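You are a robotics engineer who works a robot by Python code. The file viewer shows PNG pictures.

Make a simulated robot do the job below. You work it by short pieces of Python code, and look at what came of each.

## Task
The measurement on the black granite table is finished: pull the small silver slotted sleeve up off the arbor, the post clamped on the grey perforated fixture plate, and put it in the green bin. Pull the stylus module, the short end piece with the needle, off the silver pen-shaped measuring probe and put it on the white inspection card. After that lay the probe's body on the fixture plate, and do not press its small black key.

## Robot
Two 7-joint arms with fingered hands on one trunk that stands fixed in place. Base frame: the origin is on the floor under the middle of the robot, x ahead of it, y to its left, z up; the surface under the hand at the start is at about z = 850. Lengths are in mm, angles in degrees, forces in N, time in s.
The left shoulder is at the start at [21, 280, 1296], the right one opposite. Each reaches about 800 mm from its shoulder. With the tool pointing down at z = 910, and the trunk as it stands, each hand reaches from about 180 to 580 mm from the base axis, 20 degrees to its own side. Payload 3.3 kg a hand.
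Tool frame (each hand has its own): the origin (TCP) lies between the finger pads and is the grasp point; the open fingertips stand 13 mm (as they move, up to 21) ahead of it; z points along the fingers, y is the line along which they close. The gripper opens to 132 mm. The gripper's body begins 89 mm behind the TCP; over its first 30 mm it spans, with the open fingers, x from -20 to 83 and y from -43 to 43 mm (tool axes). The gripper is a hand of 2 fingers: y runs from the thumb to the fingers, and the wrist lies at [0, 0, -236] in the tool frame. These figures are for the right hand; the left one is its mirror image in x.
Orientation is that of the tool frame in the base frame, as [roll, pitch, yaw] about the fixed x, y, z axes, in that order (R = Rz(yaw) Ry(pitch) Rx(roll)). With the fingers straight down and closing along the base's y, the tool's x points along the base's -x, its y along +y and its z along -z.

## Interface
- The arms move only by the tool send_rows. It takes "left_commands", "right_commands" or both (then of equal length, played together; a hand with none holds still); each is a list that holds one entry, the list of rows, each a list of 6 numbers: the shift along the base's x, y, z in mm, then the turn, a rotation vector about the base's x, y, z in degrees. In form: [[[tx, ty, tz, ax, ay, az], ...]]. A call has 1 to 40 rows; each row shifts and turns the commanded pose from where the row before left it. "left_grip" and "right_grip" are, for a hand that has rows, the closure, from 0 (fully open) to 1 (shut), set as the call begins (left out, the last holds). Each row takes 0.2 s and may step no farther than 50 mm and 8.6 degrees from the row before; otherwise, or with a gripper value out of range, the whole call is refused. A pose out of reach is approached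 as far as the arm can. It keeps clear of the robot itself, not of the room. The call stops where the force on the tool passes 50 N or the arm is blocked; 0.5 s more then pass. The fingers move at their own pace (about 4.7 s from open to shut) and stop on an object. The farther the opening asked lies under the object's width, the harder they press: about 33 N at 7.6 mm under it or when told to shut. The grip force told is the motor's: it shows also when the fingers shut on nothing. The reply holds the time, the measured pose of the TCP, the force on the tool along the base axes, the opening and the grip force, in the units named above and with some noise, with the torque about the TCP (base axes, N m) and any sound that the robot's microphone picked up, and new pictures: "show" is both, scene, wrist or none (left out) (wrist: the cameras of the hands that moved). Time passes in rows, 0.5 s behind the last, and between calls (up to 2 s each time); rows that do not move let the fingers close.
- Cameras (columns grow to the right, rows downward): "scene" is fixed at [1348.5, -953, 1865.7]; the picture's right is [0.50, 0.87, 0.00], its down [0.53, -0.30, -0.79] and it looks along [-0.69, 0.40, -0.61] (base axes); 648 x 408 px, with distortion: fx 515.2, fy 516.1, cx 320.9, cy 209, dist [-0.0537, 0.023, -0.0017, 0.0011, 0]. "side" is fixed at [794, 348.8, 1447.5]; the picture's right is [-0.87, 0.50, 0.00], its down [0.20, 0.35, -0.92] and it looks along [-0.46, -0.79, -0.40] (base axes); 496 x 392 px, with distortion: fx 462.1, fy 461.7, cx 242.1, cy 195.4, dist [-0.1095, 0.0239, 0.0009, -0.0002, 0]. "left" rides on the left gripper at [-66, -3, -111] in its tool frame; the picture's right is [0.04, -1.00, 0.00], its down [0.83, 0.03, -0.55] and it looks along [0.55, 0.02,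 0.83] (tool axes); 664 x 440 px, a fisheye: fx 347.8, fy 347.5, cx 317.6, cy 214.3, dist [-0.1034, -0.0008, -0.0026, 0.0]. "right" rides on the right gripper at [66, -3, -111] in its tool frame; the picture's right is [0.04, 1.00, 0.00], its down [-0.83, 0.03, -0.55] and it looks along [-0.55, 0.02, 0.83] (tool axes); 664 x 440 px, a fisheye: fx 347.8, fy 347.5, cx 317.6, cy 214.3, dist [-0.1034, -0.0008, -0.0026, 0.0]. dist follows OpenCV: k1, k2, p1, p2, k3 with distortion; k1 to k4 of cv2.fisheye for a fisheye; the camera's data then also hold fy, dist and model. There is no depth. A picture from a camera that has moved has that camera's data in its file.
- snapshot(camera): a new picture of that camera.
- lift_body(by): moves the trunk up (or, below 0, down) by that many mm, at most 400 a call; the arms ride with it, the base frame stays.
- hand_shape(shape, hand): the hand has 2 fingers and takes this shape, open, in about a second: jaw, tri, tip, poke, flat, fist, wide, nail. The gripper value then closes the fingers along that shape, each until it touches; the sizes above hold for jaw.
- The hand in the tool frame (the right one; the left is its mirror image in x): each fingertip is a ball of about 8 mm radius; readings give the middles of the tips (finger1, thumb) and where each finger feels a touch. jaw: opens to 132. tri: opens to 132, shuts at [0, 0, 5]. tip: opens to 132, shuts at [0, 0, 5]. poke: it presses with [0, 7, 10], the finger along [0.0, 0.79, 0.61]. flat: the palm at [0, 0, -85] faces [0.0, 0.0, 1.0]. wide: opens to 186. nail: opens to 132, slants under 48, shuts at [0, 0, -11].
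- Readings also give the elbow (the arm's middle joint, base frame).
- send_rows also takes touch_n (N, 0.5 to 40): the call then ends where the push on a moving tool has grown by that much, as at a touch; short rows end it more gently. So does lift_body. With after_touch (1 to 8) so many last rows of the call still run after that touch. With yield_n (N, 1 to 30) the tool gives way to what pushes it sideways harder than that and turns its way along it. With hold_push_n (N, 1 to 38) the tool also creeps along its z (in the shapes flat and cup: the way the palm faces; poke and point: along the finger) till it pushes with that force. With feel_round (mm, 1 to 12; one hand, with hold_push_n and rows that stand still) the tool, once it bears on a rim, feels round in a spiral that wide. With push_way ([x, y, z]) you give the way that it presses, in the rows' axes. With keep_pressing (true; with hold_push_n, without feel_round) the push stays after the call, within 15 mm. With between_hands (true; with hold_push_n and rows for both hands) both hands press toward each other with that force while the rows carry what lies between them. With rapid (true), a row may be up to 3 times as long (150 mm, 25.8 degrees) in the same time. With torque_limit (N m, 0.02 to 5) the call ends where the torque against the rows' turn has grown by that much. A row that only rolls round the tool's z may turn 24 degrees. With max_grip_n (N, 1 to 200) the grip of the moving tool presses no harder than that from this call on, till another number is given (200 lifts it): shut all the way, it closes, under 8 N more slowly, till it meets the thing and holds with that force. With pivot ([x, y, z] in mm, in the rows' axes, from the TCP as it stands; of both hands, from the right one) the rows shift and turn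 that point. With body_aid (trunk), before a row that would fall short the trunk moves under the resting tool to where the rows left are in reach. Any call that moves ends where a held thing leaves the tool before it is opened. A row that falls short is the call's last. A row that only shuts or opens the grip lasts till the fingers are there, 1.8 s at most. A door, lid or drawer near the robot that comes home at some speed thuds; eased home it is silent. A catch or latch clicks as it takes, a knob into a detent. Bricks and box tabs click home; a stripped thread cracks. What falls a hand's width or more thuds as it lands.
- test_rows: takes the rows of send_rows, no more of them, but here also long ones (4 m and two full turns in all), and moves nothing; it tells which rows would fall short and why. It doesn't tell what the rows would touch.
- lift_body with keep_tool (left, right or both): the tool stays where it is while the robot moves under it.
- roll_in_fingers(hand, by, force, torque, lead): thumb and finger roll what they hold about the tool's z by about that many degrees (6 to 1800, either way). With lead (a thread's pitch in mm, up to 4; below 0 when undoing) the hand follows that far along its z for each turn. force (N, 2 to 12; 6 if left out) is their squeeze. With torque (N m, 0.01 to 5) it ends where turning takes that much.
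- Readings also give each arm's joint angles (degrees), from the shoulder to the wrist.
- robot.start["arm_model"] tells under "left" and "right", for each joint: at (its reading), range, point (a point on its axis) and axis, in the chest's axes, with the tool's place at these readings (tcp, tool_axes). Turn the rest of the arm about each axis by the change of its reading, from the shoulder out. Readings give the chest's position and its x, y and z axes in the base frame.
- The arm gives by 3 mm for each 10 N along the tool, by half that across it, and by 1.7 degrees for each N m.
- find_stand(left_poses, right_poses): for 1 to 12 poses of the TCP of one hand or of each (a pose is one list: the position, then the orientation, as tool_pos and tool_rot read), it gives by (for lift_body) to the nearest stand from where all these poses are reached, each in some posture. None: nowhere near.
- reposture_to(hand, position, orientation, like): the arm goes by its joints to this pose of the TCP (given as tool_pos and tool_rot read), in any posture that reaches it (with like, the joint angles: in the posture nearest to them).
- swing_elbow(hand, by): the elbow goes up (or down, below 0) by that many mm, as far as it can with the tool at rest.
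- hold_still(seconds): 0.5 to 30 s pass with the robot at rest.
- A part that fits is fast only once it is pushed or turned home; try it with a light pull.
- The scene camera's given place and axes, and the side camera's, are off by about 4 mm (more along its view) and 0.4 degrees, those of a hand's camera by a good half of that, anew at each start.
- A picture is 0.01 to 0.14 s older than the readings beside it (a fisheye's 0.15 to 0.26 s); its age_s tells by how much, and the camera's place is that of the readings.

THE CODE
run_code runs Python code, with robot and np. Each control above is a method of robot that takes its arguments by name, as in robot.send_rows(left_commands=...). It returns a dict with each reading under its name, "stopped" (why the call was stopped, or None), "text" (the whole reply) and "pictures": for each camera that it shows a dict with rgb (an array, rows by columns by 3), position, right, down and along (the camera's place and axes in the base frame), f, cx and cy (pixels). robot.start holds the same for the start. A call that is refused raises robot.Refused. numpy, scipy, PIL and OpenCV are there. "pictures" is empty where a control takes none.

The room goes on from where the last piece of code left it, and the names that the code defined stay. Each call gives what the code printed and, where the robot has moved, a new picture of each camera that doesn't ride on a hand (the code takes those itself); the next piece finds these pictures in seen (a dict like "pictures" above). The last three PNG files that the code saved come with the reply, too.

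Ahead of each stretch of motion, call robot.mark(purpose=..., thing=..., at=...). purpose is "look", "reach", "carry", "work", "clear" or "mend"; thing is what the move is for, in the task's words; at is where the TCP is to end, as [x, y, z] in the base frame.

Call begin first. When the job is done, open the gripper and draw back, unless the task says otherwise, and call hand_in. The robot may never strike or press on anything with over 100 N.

Request:
begin()

```text
The code runs in /workdir/runs/start0.
t: 0.0
left_tool_pos: [347.0, -17.4, 1337.7]
left_tool_rot: [179.9, -0.1, -180.0]
left_contact_force: [-0.5, -1.3, 0.2]
left_moment: [0.0, -0.05, 0.01]
left_finger_gap: 132.0
left_grasp_force: 0.0
left_shape: jaw
left_fingertips: [[-0.2, 74.2, 4.8], [0.6, -75.9, 5.4]]
left_joint angles: [158.3, -20.5, -140.2, 57.6, -10.6, 92.5, -56.6]
left_elbow: [142.8, 163.9, 1533.5]
right_tool_pos: [381.6, -421.0, 1221.3]
right_tool_rot: [180.0, 0.0, 179.9]
right_contact_force: [0.9, 1.3, 0.6]
right_moment: [0.01, 0.02, -0.03]
right_finger_gap: 131.9
right_grasp_force: 0.1
right_shape: jaw
right_fingertips: [[0.8, 73.8, 4.2], [0.1, -74.2, 5.1]]
right_joint angles: [-27.3, 146.4, 30.0, 86.0, -80.8, 48.2, 29.2]
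right_elbow: [157.8, -427.8, 1506.8]
trunk travel left (down, up): [-577.0, 184.0]
chest position: [5.6, -2.9, 1295.9]
chest axes: [[0.9999, 0.0002, -0.0102], [-0.0002, 1.0, 0.002], [0.0102, -0.002, 0.9999]]
at 0 s; pictures: scene, side
```

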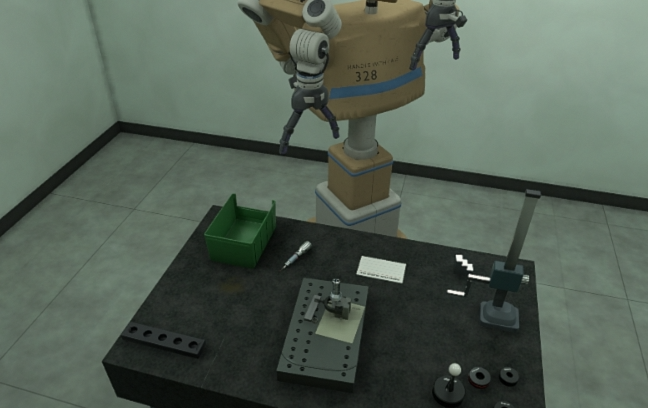

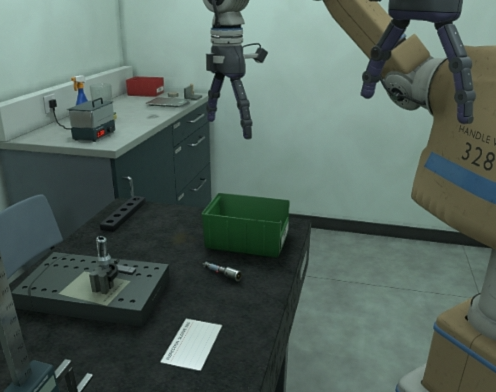

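```python
import cv2, pprint
from PIL import Image
print(robot.start.keys())
pprint.pprint(robot.start['arm_model'])
P={}
for c in ['scene','side','left','right']:
    r=robot.snapshot(camera=c)
    print(r.keys())
    P[c]=r['pictures'][c]
    print({k:v for k,v in P[c].items() if k!='rgb'})
def crop(p,box,s,name):
    im=Image.fromarray(p['rgb'] if isinstance(p,dict) else p).crop(box)
    im=im.resize((im.width*s,im.height*s),Image.BICUBIC); im.save(name)
crop(P['scene'],(190,180,430,400),5,'a.png')
crop(P['right'],(0,0,664,440),2,'b.png')
crop(P['left'],(0,0,664,440),2,'c.png')
```

```text
dict_keys(['stopped', 'text', 't', 'left_tool_pos', 'left_tool_rot', 'left_contact_force', 'left_moment', 'left_finger_gap', 'left_grasp_force', 'left_shape', 'left_fingertips', 'left_joint angles', 'left_elbow', 'right_tool_pos', 'right_tool_rot', 'right_contact_force', 'right_moment', 'right_finger_gap', 'right_grasp_force', 'right_shape', 'right_fingertips', 'right_joint angles', 'right_elbow', 'trunk travel left (down, up)', 'chest position', 'chest axes', 'pictures', 'arm_model'])
{'left': {'at': [158.35, -20.5, -140.23, 57.63, -10.57, 92.55, -56.61],
          'axis': [[0.0, -1.0, 0.002],
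                   [-0.9306, 0.0008, 0.3662],
                   [-0.343, 0.3485, -0.8723],
                   [0.6939, 0.7199, 0.0148],
                   [0.0493, -0.027, -0.9984],
                   [0.5503, 0.835, 0.0046],
                   [-0.0121, 0.0025, 0.9999]],
          'point': [[16.0, 216.8, 0.5],
                    [16.0, 282.8, 0.4],
                    [46.0, 252.4, 76.6],
                    [133.8, 164.4, 240.5],
                    [274.7, 27.8, 279.5],
                    [333.7, -11.1, 283.5],
                    [334.3, -11.2, 228.5]],
          'range': [[-66.0, 170.0],
                    [-23.0, 147.0],
                    [-147.0, 147.0],
                    [2.0, 144.0],
                    [-84.0, 84.0],
                    [-115.0, 115.0],
                    [-172.0, 172.0]],
          'slides': [False, False, False, False, False, False, False],
          'tcp': [336.5, -11.7, 47.2],
          'tool_axes': [[-0.9999, 0.0, -0.0121],
                        [0.0, 1.0, -0.0025],
                        [0.0121, -0.0025, -0.9999]]},
 'right': {'at': [-27.3, 146.4, 30.01, 85.98, -80.75, 48.17, 29.19],
           'axis': [[0.0, -1.0, 0.002],
                    [-0.89, 0.0009, 0.456],
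                    [0.3798, -0.552, 0.7424],
                    [-0.2266, 0.7226, 0.6531],
                    [0.316, -0.5798, 0.751],
                    [0.8729, 0.4878, 0.0092],
                    [0.0125, -0.0034, -0.9999]],
           'point': [[16.0, -211.5, 1.4],
                     [16.0, -277.6, 1.5],
                     [49.2, -325.8, 66.4],
                     [152.0, -426.5, 213.5],
                     [343.4, -368.4, 215.5],
                     [369.7, -414.6, 168.8],
                     [370.4, -414.8, 113.8]],
           'range': [[-66.0, 170.0],
                     [-23.0, 147.0],
                     [-147.0, 147.0],
                     [2.0, 144.0],
                     [-84.0, 84.0],
                     [-115.0, 115.0],
                     [-172.0, 172.0]],
           'slides': [False, False, False, False, False, False, False],
           'tcp': [372.6, -415.4, -67.5],
           'tool_axes': [[-0.9999, 0.0, -0.0125],
                         [0.0, 1.0, -0.0034],
                         [0.0125, -0.0034, -0.9999]]}}
dict_keys(['stopped', 'text', 'taken', 'pictures'])
{'position': array([1348.5, -953. , 1865.7]), 'right': array([0.5006, 0.8657, 0.    ]), 'down': array([ 0.5271, -0.3048, -0.7933]), 'along': array([-0.6867,  0.3971, -0.6089]), 'f': 515.2, 'cx': 320.9, 'cy': 209.0, 'fy': 516.1, 'dist': array([-0.0537,  0.023 , -0.0017,  0.0011,  0.    ]), 'model': 'radial', 'age_s': 0.061}
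dict_keys(['stopped', 'text', 'taken', 'pictures'])
{'position': array([ 794. ,  348.8, 1447.5]), 'right': array([-0.8655,  0.5009,  0.    ]), 'down': array([ 0.2009,  0.3472, -0.916 ]), 'along': array([-0.4588, -0.7928, -0.4011]), 'f': 462.1, 'cx': 242.1, 'cy': 195.4, 'fy': 461.7, 'dist': array([-0.1095,  0.0239,  0.0009, -0.0002,  0.    ]), 'model': 'radial', 'age_s': 0.077}
dict_keys(['stopped', 'text', 'taken', 'pictures'])
{'position': array([ 412.7,  -19.5, 1447.5]), 'right': array([-4.040e-02, -9.992e-01,  3.000e-04]), 'down': array([-0.8324,  0.0339,  0.5531]), 'along': array([-0.5526,  0.0222, -0.8331]), 'f': 347.8, 'cx': 317.6, 'cy': 214.3, 'fy': 347.5, 'dist': array([-0.1034, -0.0008, -0.0026,  0.    ]), 'model': 'fisheye', 'age_s': 0.256}
dict_keys(['stopped', 'text', 'taken', 'pictures'])
{'position': array([ 315.3, -422.6, 1331.5]), 'right': array([-4.150e-02,  9.992e-01, -3.000e-04]), 'down': array([0.8332, 0.0348, 0.5519]), 'along': array([ 0.5514,  0.0226, -0.834 ]), 'f': 347.8, 'cx': 317.6, 'cy': 214.3, 'fy': 347.5, 'dist': array([-0.1034, -0.0008, -0.0026,  0.    ]), 'model': 'fisheye', 'age_s': 0.221}
at 0 s; pictures: a.png, b.png, c.png
```

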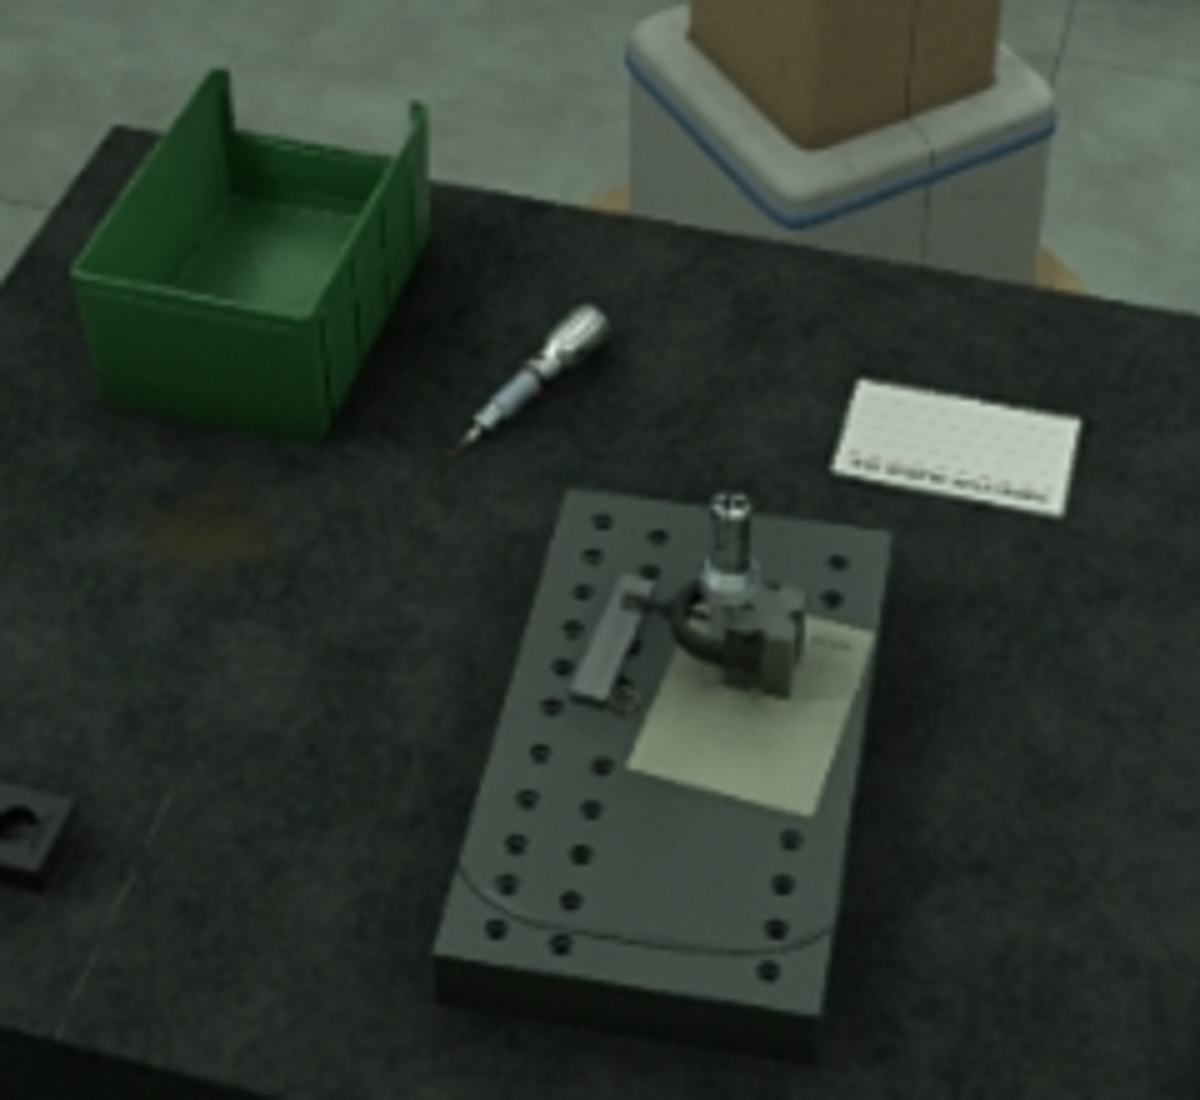

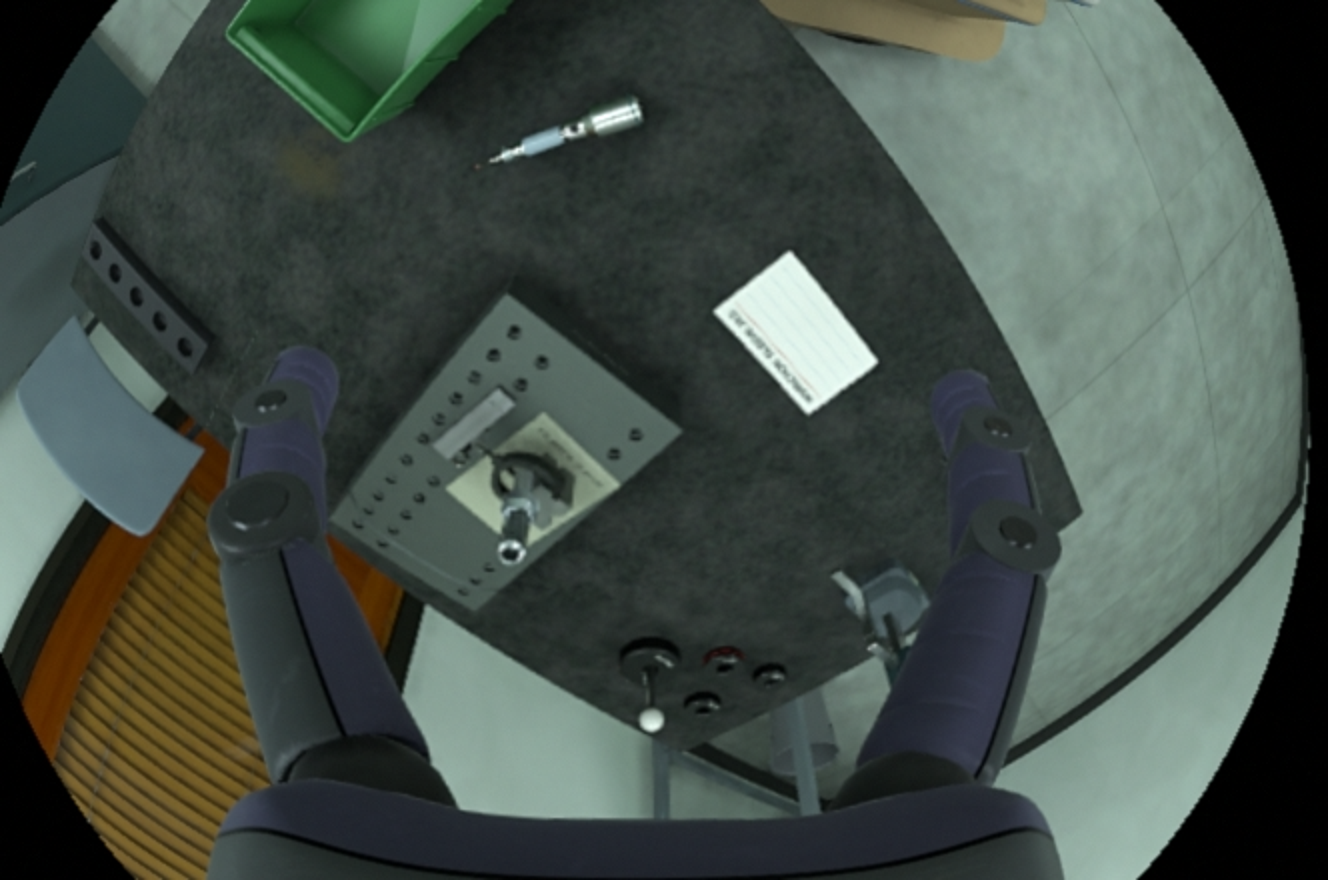

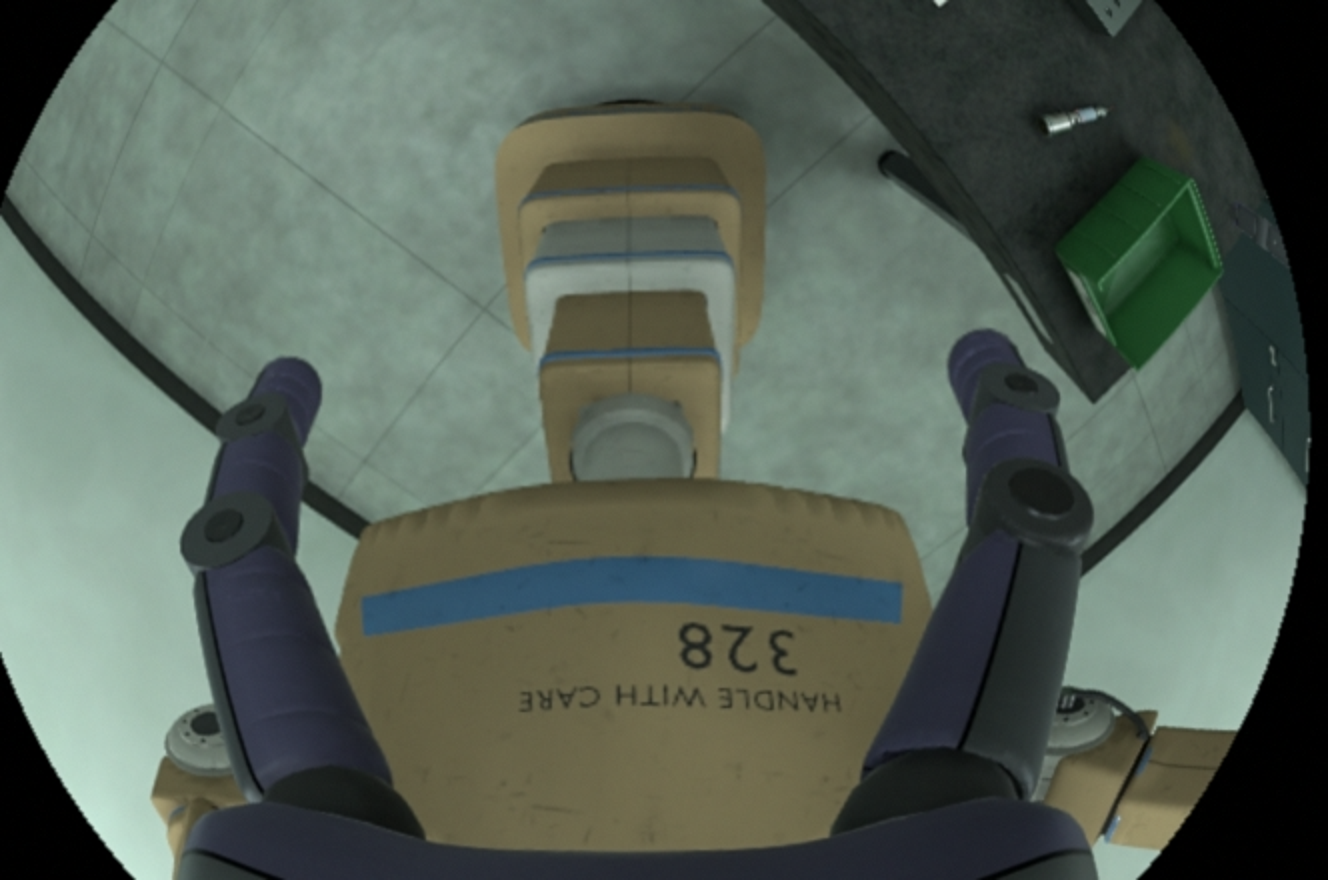

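```python
from PIL import ImageDraw
from scipy.spatial.transform import Rotation as Rot
np.set_printoptions(precision=2,suppress=True)
def snap(c,n=6):
    ps=[robot.snapshot(camera=c)['pictures'][c] for _ in range(n)]
    p=dict(ps[-1]); p['rgb']=np.mean([q['rgb'].astype(float) for q in ps],0).round().astype(np.uint8)
    for k in ['position','right','down','along']:
        p[k]=np.mean([q[k] for q in ps],0)
    return p
def Rc(p):
    M=np.array([p['right'],p['down'],p['along']]).T
    u,s,v=np.linalg.svd(M); return u@v
def Kc(p): return np.array([[p['f'],0,p['cx']],[0,p['fy'],p['cy']],[0,0,1.]])
def ray(p,uv):
    a=np.array(uv,float).reshape(1,1,2)
    if p['model']=='fisheye': n=cv2.fisheye.undistortPoints(a,Kc(p),np.array(p['dist']))
    else: n=cv2.undistortPoints(a,Kc(p),np.array(p['dist']))
    d=Rc(p)@np.array([*n.ravel(),1.]); return np.array(p['position']),d/np.linalg.norm(d)
def proj(p,X):
    X=np.array(X,float).reshape(-1,3); c=(X-p['position'])@Rc(p)
    if p['model']=='fisheye': u,_=cv2.fisheye.projectPoints(c.reshape(-1,1,3),np.zeros(3),np.zeros(3),Kc(p),np.array(p['dist']))
    else: u,_=cv2.projectPoints(c,np.zeros(3),np.zeros(3),Kc(p),np.array(p['dist']))
    return u.reshape(-1,2).squeeze()
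def onz(p,uv,z):
    o,d=ray(p,uv); return o+d*(z-o[2])/d[2]
def tri(*obs):
    A=np.zeros((3,3));b=np.zeros(3);rs=[]
    for p,uv in obs:
        o,d=ray(p,uv);M=np.eye(3)-np.outer(d,d);A+=M;b+=M@o;rs.append((o,M))
    X=np.linalg.solve(A,b); return X,np.array([np.linalg.norm(M@(X-o)) for o,M in rs])
def zoom(p,box,s,gam=0.8,step=10,pts=None):
    a=(255*(p['rgb']/255.)**gam).astype(np.uint8)
    im=Image.fromarray(a).crop(box); im=im.resize((im.width*s,im.height*s),Image.BICUBIC)
    d=ImageDraw.Draw(im)
    for u in range((box[0]//step+1)*step,box[2],step):
        x=(u-box[0]+.5)*s; d.line([x,0,x,8],fill='yellow'); d.text((x-8,9),str(u),fill='yellow')
        for v in range((box[1]//step+1)*step,box[3],step):
            y=(v-box[1]+.5)*s; d.point([x,y],fill='yellow')
    for v in range((box[1]//step+1)*step,box[3],step):
        y=(v-box[1]+.5)*s; d.line([0,y,8,y],fill='yellow'); d.text((10,y-5),str(v),fill='yellow')
    if pts is not None:
        for u,v in proj(p,pts).reshape(-1,2):
            x=(u-box[0]+.5)*s;y=(v-box[1]+.5)*s; d.ellipse([x-1.5,y-1.5,x+1.5,y+1.5],fill='red')
    return im
def cat(ims,name):
    W=sum(i.width for i in ims);H=max(i.height for i in ims);o=Image.new('RGB',(W,H));x=0
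    for i in ims:o.paste(i,(x,0));x+=i.width
    o.save(name)
P0={c:snap(c,8) for c in ['scene','side','left','right']}
zoom(P0['right'],(230,35,330,95),12).save('a.png')
cat([zoom(P0['scene'],(272,232,322,282),12),zoom(P0['side'],(196,248,246,298),12)],'b.png')
cat([zoom(P0['scene'],(316,270,356,325),12),zoom(P0['side'],(84,230,124,295),12),zoom(P0['right'],(240,220,290,290),12)],'c.png')
```

```text
at 0 s; pictures: a.png, b.png, c.png
```

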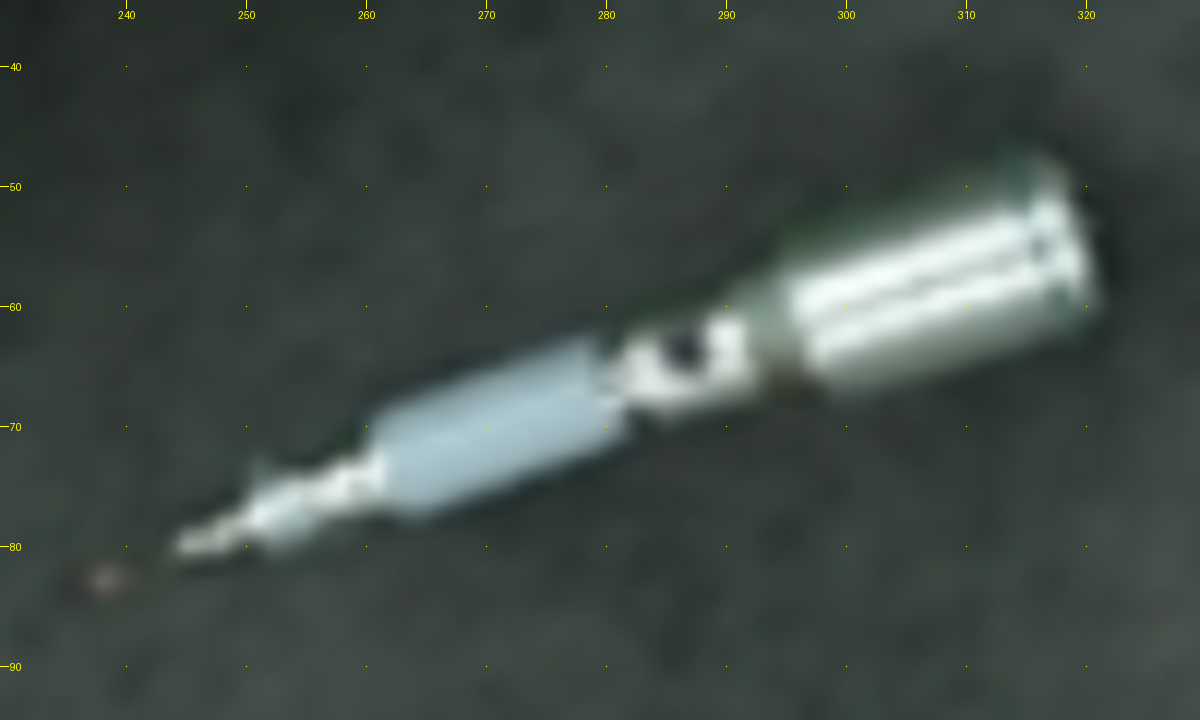

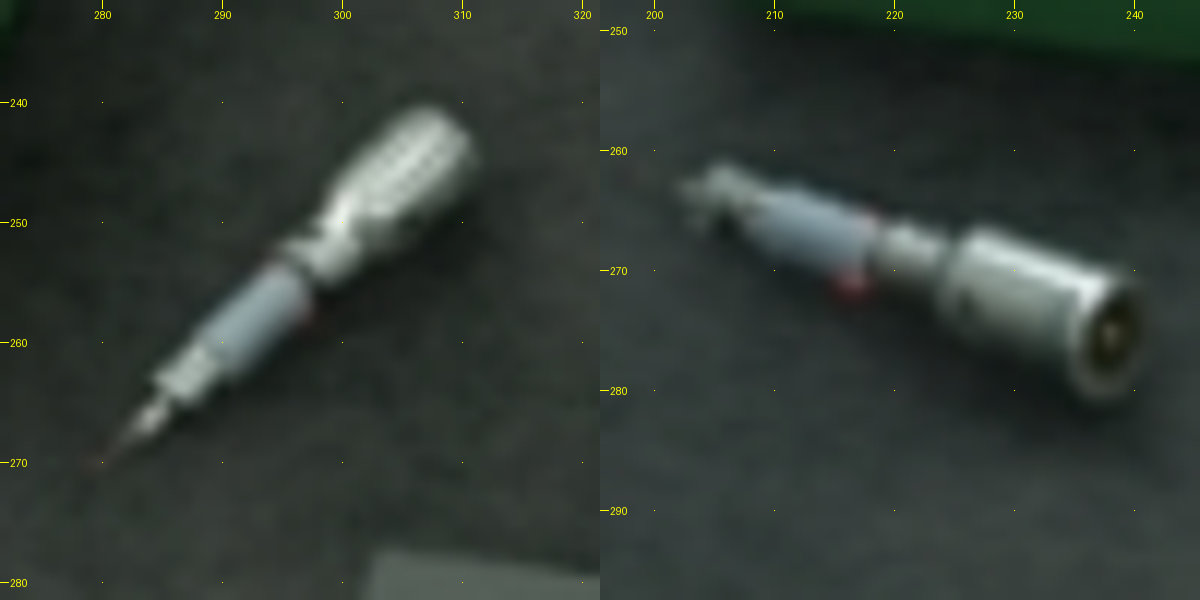

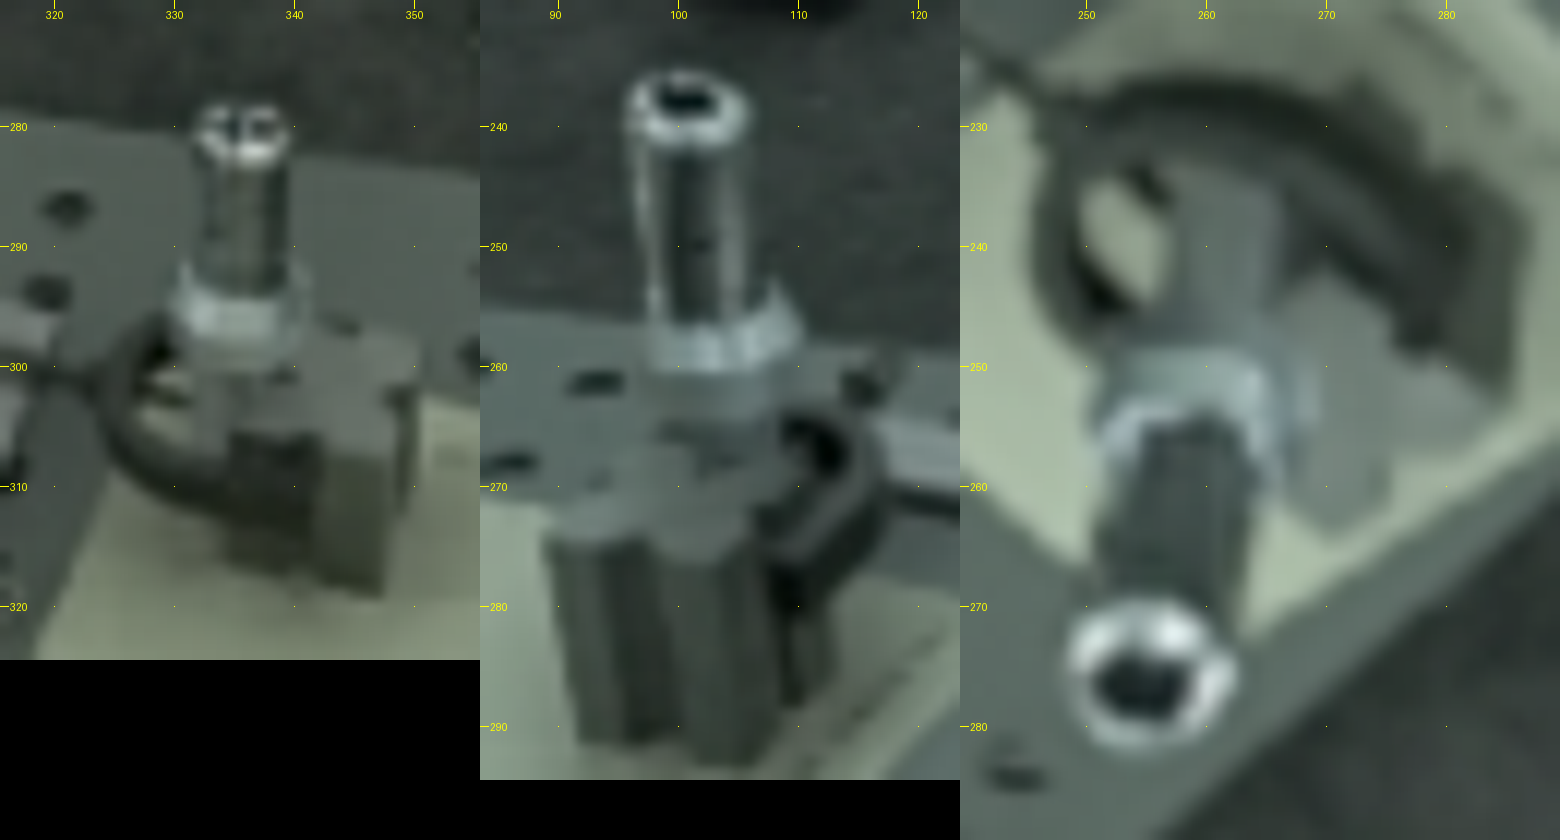

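```python
S,D,L,R=[P0[c] for c in ['scene','side','left','right']]
print('sleeve top',tri((S,(335.6,280.2)),(D,(100.7,238)),(R,(255,276))))
print('ruby',tri((S,(279.7,270)),(R,(238,82.8))))
print('rear',tri((S,(308,244)),(R,(319,54)),(D,(238,275.2))))
zoom(S,(195,185,415,400),5,step=20).save('a.png')
zoom(D,(0,180,320,392),4,step=20).save('b.png')
zoom(R,(100,0,460,320),4,step=20).save('c.png')
```

```text
sleeve top (array([ 632.89, -494.61, 1002.1 ]), array([4.95, 3.52, 2.54]))
ruby (array([ 407.13, -533.75,  866.46]), array([5.57, 5.57]))
rear (array([ 361.81, -419.08,  870.91]), array([7.51, 5.33, 5.33]))
at 0 s; pictures: a.png, b.png, c.png
```

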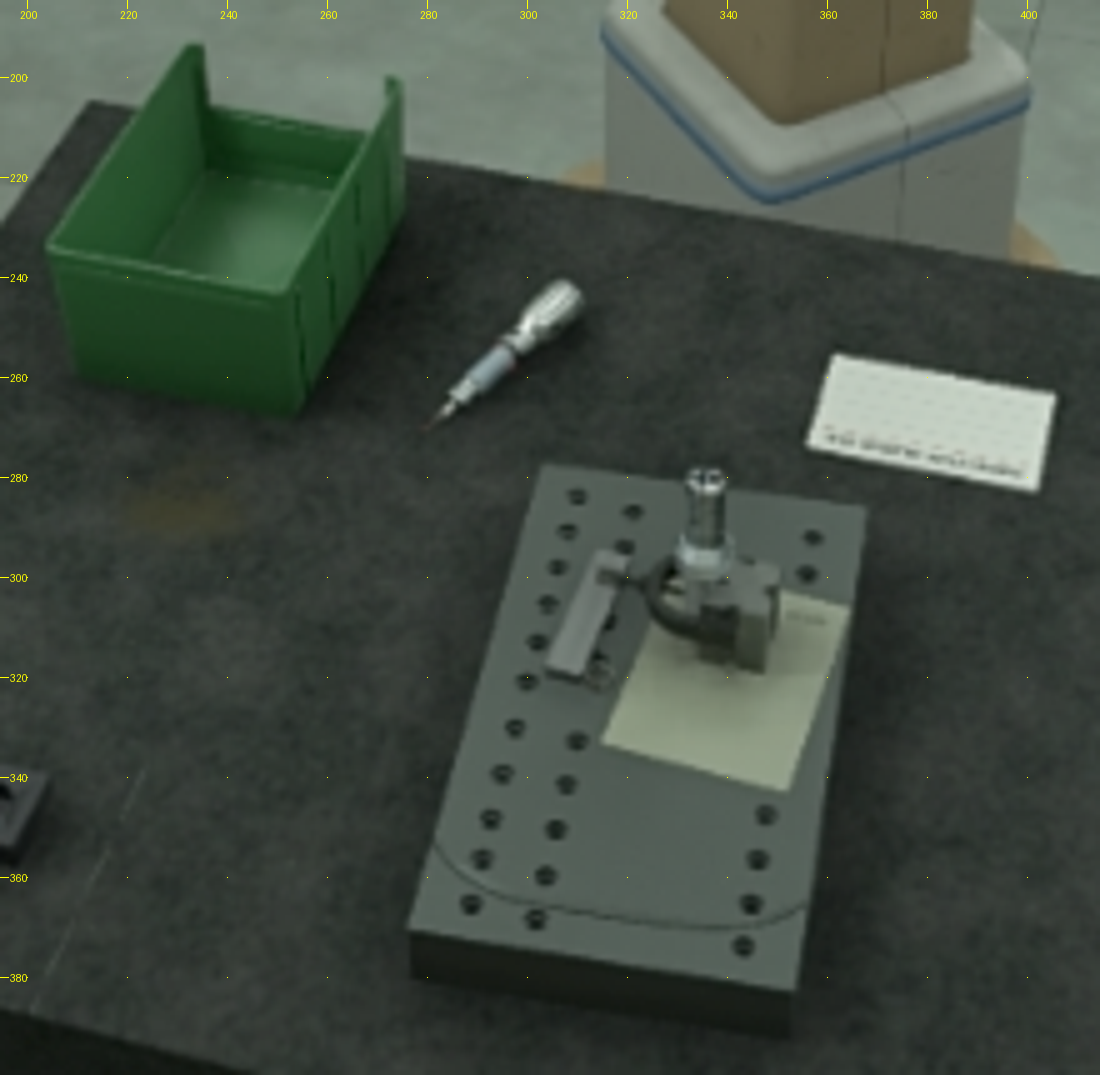

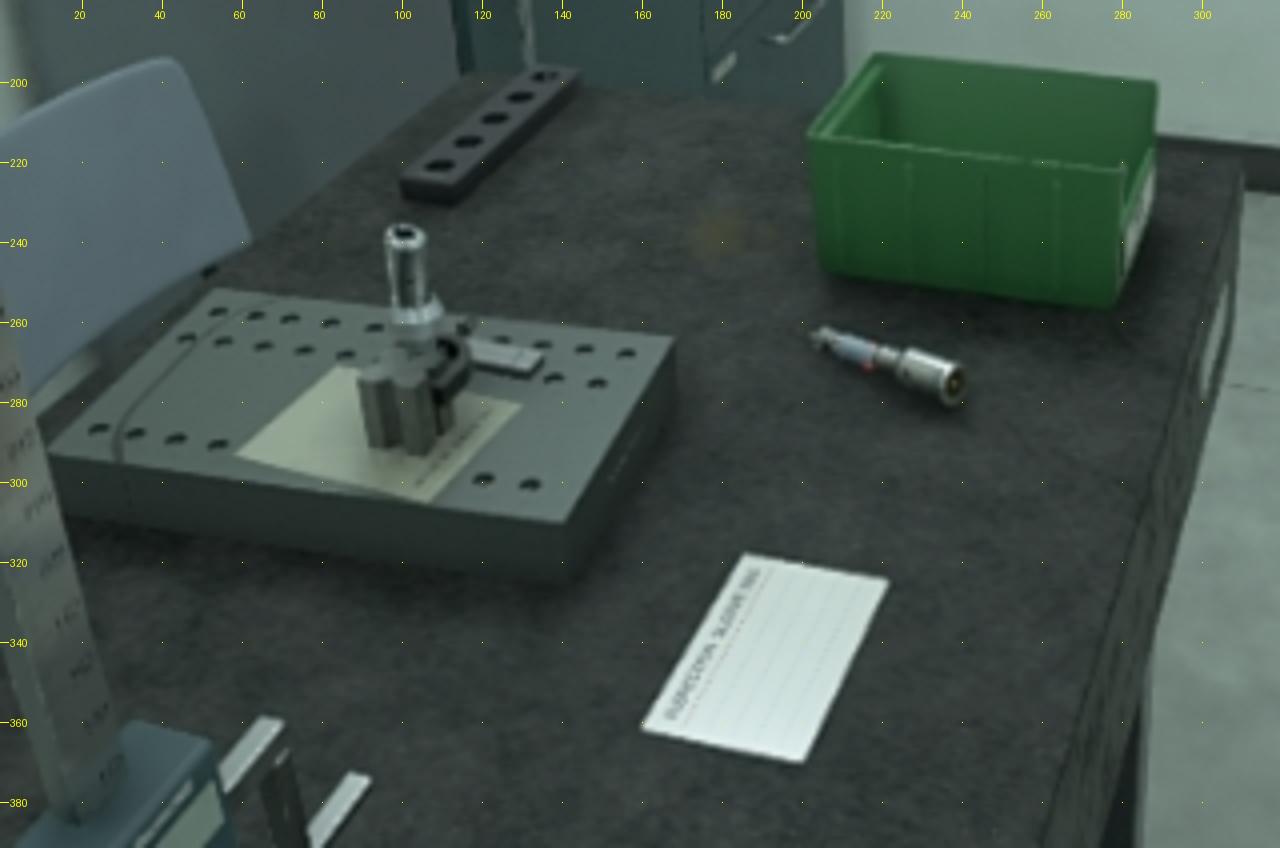

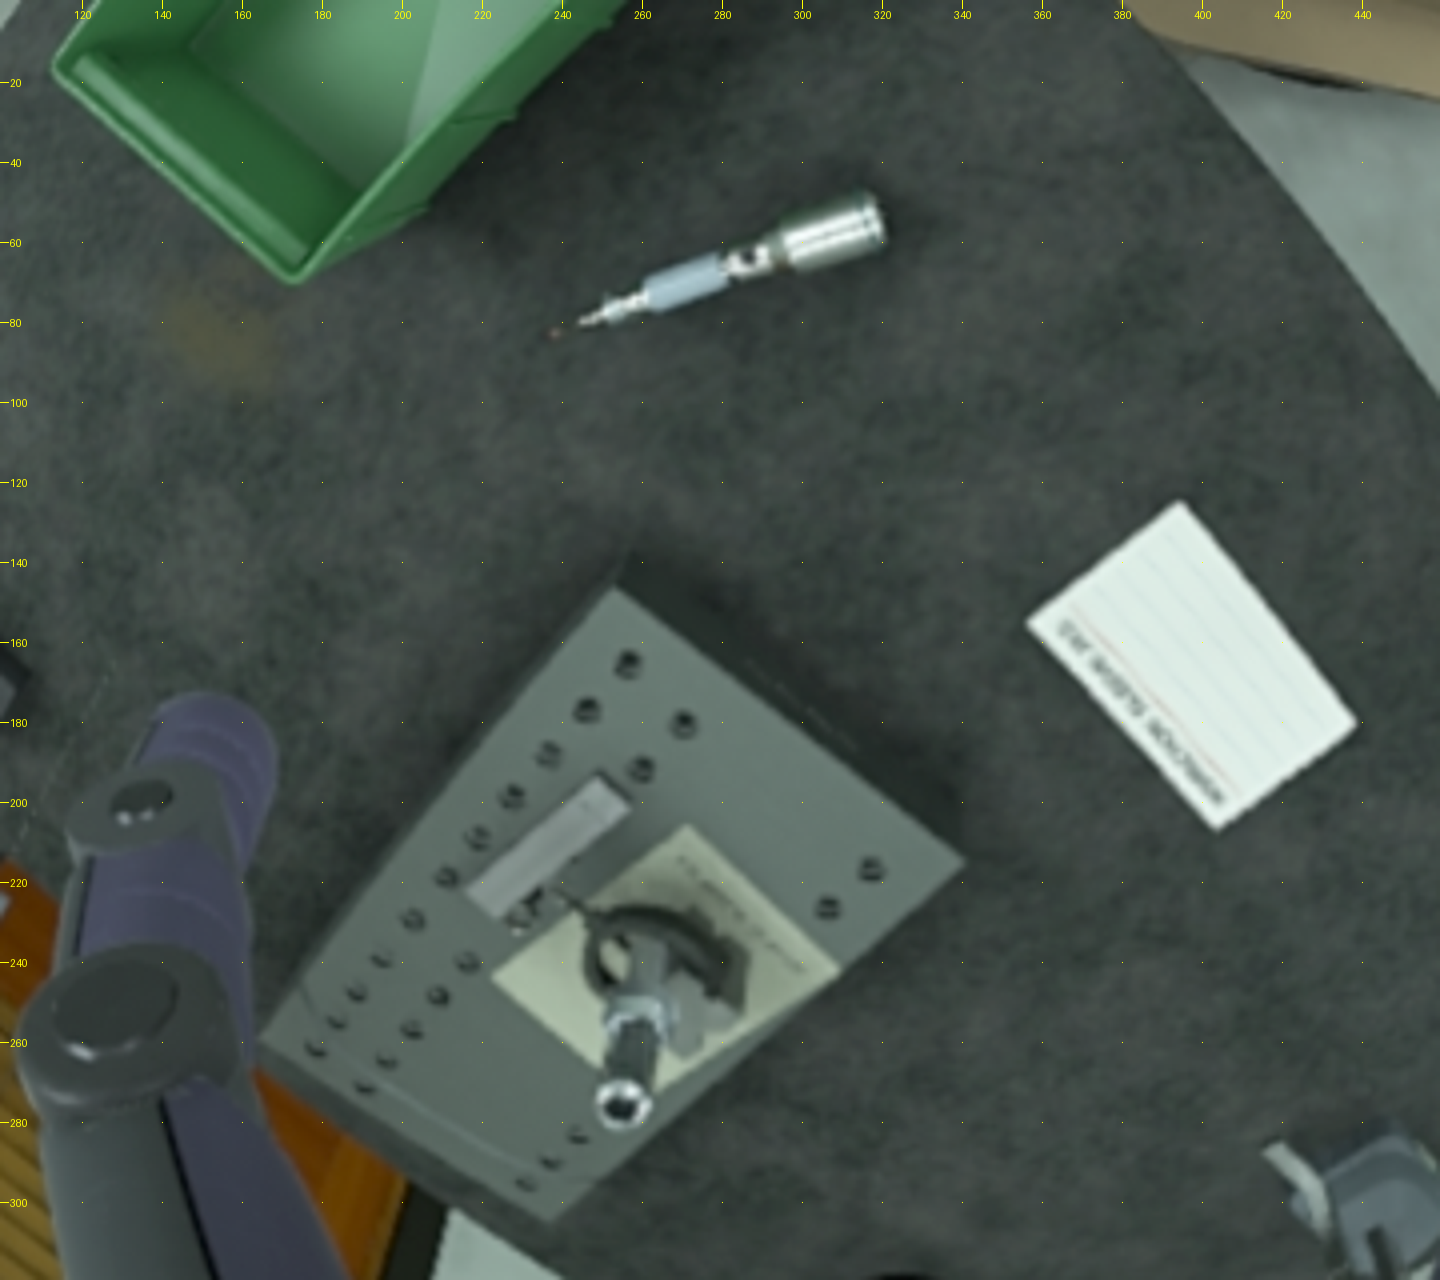

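```python
from scipy.optimize import least_squares
def z2(o,s): return lambda x,y:(o[0]+x/s-.5,o[1]+y/s-.5)
s_=z2((195,185),5); d_=z2((0,180),4); r_=z2((100,0),4); l_=z2((0,0),2)
OBS={
'cA':dict(S=s_(833,353),D=d_(890,580),R=r_(1180,499)),
'cB':dict(S=s_(1057,393),D=d_(804,763),R=r_(1359,722)),
'cC':dict(S=s_(1038,492),D=d_(641,729),R=r_(1216,831)),
'cD':dict(S=s_(805,445),D=d_(744,553),R=r_(1025,622)),
'p1':dict(S=s_(542,464),D=d_(676,338),R=r_(613,584)),
'p2':dict(S=s_(867,507),D=d_(566,522),R=r_(967,861)),
'p3':dict(S=s_(796,990),R=r_(550,1222)),
'p4':dict(S=s_(408,928),D=d_(216,289),R=r_(257,1040)),
'h1':dict(S=s_(577,496),D=d_(626,353),R=r_(627,664)),
'h2':dict(S=s_(633,512),D=d_(597,383),R=r_(683,724)),
'h3':dict(S=s_(813,537),D=d_(530,484),R=r_(871,869)),
'h4':dict(S=s_(807,573),D=d_(483,479),R=r_(827,908)),
'h5':dict(S=s_(471,904),D=d_(218,311),R=r_(315,1049)),
'h6':dict(S=s_(743,946),D=d_(99,429),R=r_(526,1183)),
'n1':dict(S=s_(601,742),D=d_(340,366),R=r_(491,975)),
'n2':dict(S=s_(851,606),D=d_(428,503),R=r_(841,970)),
'n3':dict(S=s_(788,791),D=d_(236,455)),
'n4':dict(D=d_(522,405),R=r_(687,823)),
'b1':dict(S=s_(289,294),D=d_(808,134),R=r_(293,282)),
'b2':dict(S=s_(48,246),D=d_(877,54),R=r_(52,68)),
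'b3':dict(S=s_(192,44),D=d_(1157,83)),
'b4':dict(S=s_(394,76),D=d_(1122,169)),
'sl':dict(S=(335.6,280.2),D=(100.7,238),R=(255,276.3)),
'ruby':dict(S=(279.7,270),R=(238,82.8)),
}
def adj(p,x):
    q=dict(p); M=Rc(p); q['position']=p['position']+M@x[:3]; M=M@Rot.from_rotvec(np.radians(x[3:])).as_matrix()
    q['right'],q['down'],q['along']=M.T; return q
CAM={'S':(S,'S'),'D':(D,'D'),'R':(R,'R')}
PRI={'S':[3,3,5,.3,.3,.3],'D':[3,3,5,.3,.3,.3],'R':[1.6,1.6,2.5,.2,.2,.2],'L':[1.6,1.6,2.5,.2,.2,.2]}
def BA(extra=None):
    names=list(OBS); mk=list(PRI)
    X0=np.array([tri(*[(CAM[c][0],uv) for c,uv in OBS[n].items()])[0] for n in names])
    def f(x):
        dx={k:x[6*i:6*i+6] for i,k in enumerate(mk)}; X=dict(zip(names,x[6*len(mk):].reshape(-1,3)))
        cs={c:adj(p,dx[k]) for c,(p,k) in CAM.items()}
        r=[dx[k]/PRI[k] for k in mk]
        for n in names:
            for c,uv in OBS[n].items(): r.append((proj(cs[c],X[n])-uv)/(0.4 if c in 'SDR' else 1.0))
        for g in (['cA','cB','cC','cD'],['p1','p2','p3','p4','h1','h2','h3','h4','h5','h6','n1','n2','n3','n4']):
            z=np.array([X[n][2] for n in g]); r.append((z-z.mean())/0.4)
        if extra: r.append(extra(X,dx))
        return np.concatenate(r)
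    s=least_squares(f,np.r_[np.zeros(6*len(mk)),X0.ravel()],loss='soft_l1')
    print('cost',s.cost,len(s.fun))
    return {k:s.x[6*i:6*i+6] for i,k in enumerate(mk)},dict(zip(names,s.x[6*len(mk):].reshape(-1,3)))
DX,X=BA()
pprint.pprint(DX);pprint.pprint(X)
```

```text
cost 17.063406399929832 174
{'D': array([-0.41,  1.67, -2.66,  0.04, -0.13,  0.1 ]),
 'L': array([ 0., -0., -0.,  0., -0.,  0.]),
 'R': array([-0.63,  0.07, -3.41,  0.12,  0.01,  0.2 ]),
 'S': array([ 1.22,  1.1 ,  4.61, -0.41,  0.2 , -0.33])}
{'b1': array([ 368.02, -594.06,  947.37]),
 'b2': array([ 271.95, -689.49,  946.89]),
 'b3': array([ 135.58, -549.92,  947.24]),
 'b4': array([ 225.52, -458.37,  947.25]),
 'cA': array([ 467.34, -301.44,  849.1 ]),
 'cB': array([ 557.41, -210.33,  849.05]),
 'cC': array([ 612.9 , -265.05,  849.08]),
 'cD': array([ 521.95, -356.11,  849.21]),
 'h1': array([ 526.47, -502.43,  888.63]),
 'h2': array([ 550.59, -482.59,  888.55]),
 'h3': array([ 611.43, -411.64,  888.64]),
 'h4': array([ 630.69, -428.01,  888.57]),
 'h5': array([ 721.53, -664.63,  888.63]),
 'h6': array([ 799.84, -570.86,  888.58]),
 'n1': array([ 671.23, -569.74,  888.56]),
 'n2': array([ 660.89, -421.64,  888.71]),
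 'n3': array([ 738.71, -509.13,  888.67]),
 'n4': array([ 593.19, -482.27,  888.55]),
 'p1': array([ 495.47, -506.23,  888.31]),
 'p2': array([ 606.19, -374.72,  888.47]),
 'p3': array([ 829.18, -562.7 ,  888.44]),
 'p4': array([ 718.55, -694.65,  888.56]),
 'ruby': array([ 409.73, -532.67,  852.7 ]),
 'sl': array([ 638.51, -495.22,  998.43])}
at 0 s; pictures: none, as the robot has not moved
```

```python
Sa,Da,Ra=adj(S,DX['S']),adj(D,DX['D']),adj(R,DX['R'])
print('rear',tri((Sa,(308,244)),(Ra,(319,54)),(Da,(238,275.2))))
print('blue rear',tri((Sa,(295.7,255.3)),(Ra,(280.3,66.7)),(Da,(217.8,268.3))))
print('blue front',tri((Sa,(289.5,261)),(Ra,(261.7,73.7)),(Da,(209.3,265.3))))
for n,uv in dict(c1=(212,204.5),c2=(415,240),c3=(535,261),c4=(104,361)).items(): print('table',n,onz(Sa,uv,849))
print('gauge base',onz(Sa,(500,318),870),'scriber',tri((Sa,(463,293)),(Da,d_(362,777))))
def ori(az,tilt,roll=0):
    # tool z leans by tilt from straight down toward azimuth az; roll about tool z
    R0=np.diag([-1.,1,-1])
    return Rot.from_euler('z',az,degrees=True).as_matrix()@Rot.from_euler('y',-tilt,degrees=True).as_matrix()@R0@Rot.from_euler('z',roll,degrees=True).as_matrix()
def rpy(M): return Rot.from_matrix(M).as_euler('xyz',degrees=True)
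def mat(e): return Rot.from_euler('xyz',e,degrees=True).as_matrix()
def pl(p,M): return [float(v) for v in list(p)+list(rpy(M))]
for t in [20,30,40,50,60,75,90]:
    print('sleeve',t,robot.find_stand(right_poses=[pl([638.5,-495,z],ori(-19,t)) for z in (982,1040)])['text'])
for t in [40,50,60,70]:
  for roll in [0,180]:
    for p in ([540,-283,860],[530,-273,860]):
        print('card L',t,roll,p,robot.find_stand(left_poses=[pl(p,ori(-47,t,roll))])['text'])
```

```text
rear (array([ 364.82, -418.72,  864.21]), array([0.4 , 0.59, 0.55]))
blue rear (array([ 386.8 , -471.21,  860.83]), array([0.38, 1.38, 1.6 ]))
blue front (array([ 396.93, -496.64,  858.7 ]), array([0.7 , 0.98, 1.18]))
table c1 [  29.66 -589.48  849.  ]
table c2 [ 491.88 -125.32  849.  ]
table c3 [735.94 118.08 849.  ]
table c4 [  474.5  -1025.16   849.  ]
gauge base [ 848.32 -140.78  870.  ] scriber (array([ 753.31, -205.31,  923.58]), array([15.75, 15.75]))
sleeve 20 by: None
sleeve 30 by: -100.0
sleeve 40 by: -100.0
sleeve 50 by: -200.0
sleeve 60 by: -100.0
sleeve 75 by: -100.0
code5:16: UserWarning: Gimbal lock detected. Setting third angle to zero since it is not possible to uniquely determine all angles.
  print('sleeve',t,robot.find_stand(right_poses=[pl([638.5,-495,z],ori(-19,t)) for z in (982,1040)])['text'])
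sleeve 90 by: -200.0
card L 40 0 [540, -283, 860] by: None
card L 40 0 [530, -273, 860] by: None
card L 40 180 [540, -283, 860] by: None
card L 40 180 [530, -273, 860] by: None
card L 50 0 [540, -283, 860] by: None
card L 50 0 [530, -273, 860] by: None
card L 50 180 [540, -283, 860] by: None
card L 50 180 [530, -273, 860] by: None
card L 60 0 [540, -283, 860] by: None
card L 60 0 [530, -273, 860] by: None
card L 60 180 [540, -283, 860] by: None
card L 60 180 [530, -273, 860] by: None
card L 70 0 [540, -283, 860] by: None
card L 70 0 [530, -273, 860] by: None
card L 70 180 [540, -283, 860] by: None
card L 70 180 [530, -273, 860] by: None
at 0 s; pictures: scene, side
```

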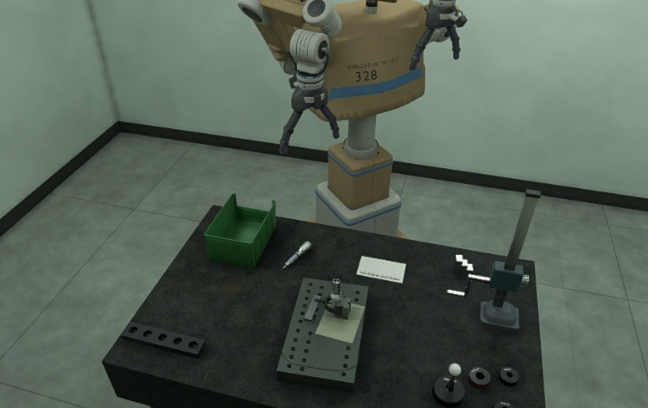

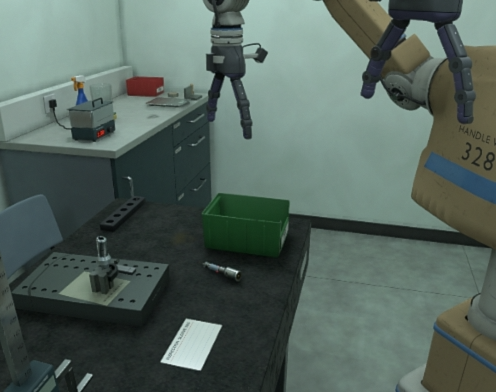

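```python
AM=robot.start['arm_model']
ST=robot.start
CH=np.array(ST['chest position']); CA=np.array(ST['chest axes']).T
def rv(a,t):
    K=np.array([[0,-a[2],a[1]],[a[2],0,-a[0]],[-a[1],a[0],0]]); return np.eye(3)+np.sin(t)*K+(1-np.cos(t))*K@K
_M={h:dict(ax=[np.array(a)/np.linalg.norm(a) for a in AM[h]['axis']],pt=np.array(AM[h]['point']),at=np.array(AM[h]['at']),rng=np.array(AM[h]['range']),tcp=np.array(AM[h]['tcp']),T=np.array(AM[h]['tool_axes']).T) for h in AM}
def fk(h,q,dz=0):
    m=_M[h];Rr=np.eye(3);t=np.zeros(3);pts=[]
    for i in range(7):
        pts.append(Rr@m['pt'][i]+t)
        Ri=rv(m['ax'][i],np.radians(q[i]-m['at'][i]));ti=m['pt'][i]-Ri@m['pt'][i]
        t=Rr@ti+t;Rr=Rr@Ri
    o=CH+[0,0,dz]
    return CA@(Rr@m['tcp']+t)+o,CA@Rr@m['T'],np.array(pts)@CA.T+o
def ik(h,p,M,q0,dz=0,w=0.01,marg=2):
    m=_M[h];q0=np.array(q0,float)
    def f(q):
        a,B,_=fk(h,q,dz); return np.r_[a-p,3*np.degrees(Rot.from_matrix(B@M.T).as_rotvec()),w*(q-q0)]
    lo,hi=m['rng'][:,0]+marg,m['rng'][:,1]-marg
    s=least_squares(f,np.clip(q0,lo+.01,hi-.01),bounds=(lo,hi),max_nfev=60)
    return s.x,np.linalg.norm(s.fun[:6])
for h in AM:
    print(fk(h,ST[h+'_joint angles']))
for j4 in [2,10,20,30,40,60,90,120,144]:
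    q=np.array(ST['left_joint angles']);q[3]=j4;pts=fk('left',q)[2];print(j4,np.linalg.norm(pts[5]-pts[1]))
for dz in [-200,-300,-350]:
  for t in [50,60,70]:
    for p in ([540,-283,858],[527,-270,858]):
        print(dz,t,p,ik('left',np.array(p),ori(-47,t),ST['left_joint angles'],dz))
for p in ([500,-240,860],[480,-220,860],[450,-190,860],[420,-160,860]):
    print(p,[robot.find_stand(left_poses=[pl(p,ori(-47,t,r))])['text'] for t in (50,65) for r in (0,180)])
```

```text
(array([ 342.72,  -14.92, 1339.49]), array([[-1., -0.,  0.],
       [-0.,  1., -0.],
       [-0., -0., -1.]]), array([[  21.56,  213.9 , 1296.67],
       [  21.55,  279.9 , 1296.7 ],
       [  52.39,  249.36, 1372.5 ],
       [ 142.  ,  161.04, 1535.23],
       [ 283.28,   24.34, 1572.5 ],
       [ 342.33,  -14.55, 1575.8 ],
       [ 342.37,  -14.6 , 1520.8 ]]))
(array([ 377.22, -418.1 , 1223.69]), array([[-1.,  0.,  0.],
       [ 0.,  1., -0.],
       [-0., -0., -1.]]), array([[  21.65, -214.4 , 1296.71],
       [  21.67, -280.5 , 1296.68],
       [  55.54, -328.82, 1361.14],
       [ 159.85, -429.8 , 1506.97],
       [ 351.23, -371.65, 1507.06],
       [ 377.  , -417.78, 1460.  ],
       [ 377.08, -417.87, 1405.  ]]))
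2 559.7853573718698
10 561.696616935117
20 560.2464422252624
30 554.5422726523278
40 544.6277617805963
60 512.5033313512068
90 435.6544809236631
120 329.3133453596511
144 228.00369501153202
-200 50 [540, -283, 858] (array([  81.26,  -21.  ,  -97.99,   47.65,  -21.2 ,  -16.04, -170.  ]), np.float64(55.90505210345878))
-200 50 [527, -270, 858] (array([  81.55,  -21.  ,  -96.24,   49.1 ,  -24.62,  -18.09, -170.  ]), np.float64(42.13881054169347))
-200 60 [540, -283, 858] (array([  79.56,  -21.  , -103.  ,   48.12,  -12.11,  -17.62, -170.  ]), np.float64(42.48110556200855))
-200 60 [527, -270, 858] (array([  79.82,  -21.  , -101.83,   49.98,  -14.75,  -20.25, -170.  ]), np.float64(27.60563962230912))
-200 70 [540, -283, 858] (array([  77.46,  -21.  , -109.16,   47.98,   -1.23,  -19.02, -170.  ]), np.float64(35.3530768612813))
-200 70 [527, -270, 858] (array([  77.59,  -21.  , -109.34,   50.2 ,   -2.03,  -22.27, -170.  ]), np.float64(19.845590524281935))
-300 50 [540, -283, 858] (array([  90.46,  -21.  ,  -86.66,   49.01,  -32.1 ,  -16.57, -170.  ]), np.float64(51.9047247166742))
-300 50 [527, -270, 858] (array([  91.01,  -21.  ,  -84.37,   50.34,  -36.41,  -18.5 , -169.41]), np.float64(39.77953008627497))
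-300 60 [540, -283, 858] (array([  88.84,  -21.  ,  -90.94,   50.53,  -23.86,  -19.17, -170.  ]), np.float64(34.37172853925457))
-300 60 [527, -270, 858] (array([  89.04,  -21.  ,  -88.17,   52.36,  -28.2 ,  -22.21, -170.  ]), np.float64(21.223957307322742))
-300 70 [540, -283, 858] (array([  86.95,  -21.  ,  -97.16,   51.85,  -12.93,  -21.87, -170.  ]), np.float64(21.382343606993924))
-300 70 [527, -270, 858] (array([  87.12,  -21.  ,  -95.16,   54.4 ,  -16.27,  -25.91, -170.  ]), np.float64(6.994040662739249))
-350 50 [540, -283, 858] (array([  98.08,  -21.  ,  -87.14,   48.93,  -35.14,  -12.49, -163.75]), np.float64(53.78509599811282))
-350 50 [527, -270, 858] (array([ 100.28,  -21.  ,  -87.41,   50.36,  -38.72,  -12.2 , -160.39]), np.float64(42.044129839455856))
-350 60 [540, -283, 858] (array([  93.43,  -21.  ,  -85.24,   50.38,  -29.09,  -18.88, -170.  ]), np.float64(35.099617095728874))
-350 60 [527, -270, 858] (array([  94.86,  -21.  ,  -84.1 ,   52.17,  -33.45,  -20.68, -167.52]), np.float64(22.755518336444503))
-350 70 [540, -283, 858] (array([  91.53,  -21.  ,  -90.74,   52.26,  -19.  ,  -22.09, -170.  ]), np.float64(19.78536116986515))
-350 70 [527, -270, 858] (array([  91.63,  -21.  ,  -87.79,   54.68,  -23.35,  -26.16, -170.  ]), np.float64(6.27026713202979))
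[500, -240, 860] ['by: None', 'by: None', 'by: -300.0', 'by: -300.0']
[480, -220, 860] ['by: None', 'by: None', 'by: -300.0', 'by: -300.0']
[450, -190, 860] ['by: -300.0', 'by: -300.0', 'by: -200.0', 'by: -200.0']
[420, -160, 860] ['by: -100.0', 'by: -100.0', 'by: -100.0', 'by: -100.0']
at 0 s; pictures: scene, side
```

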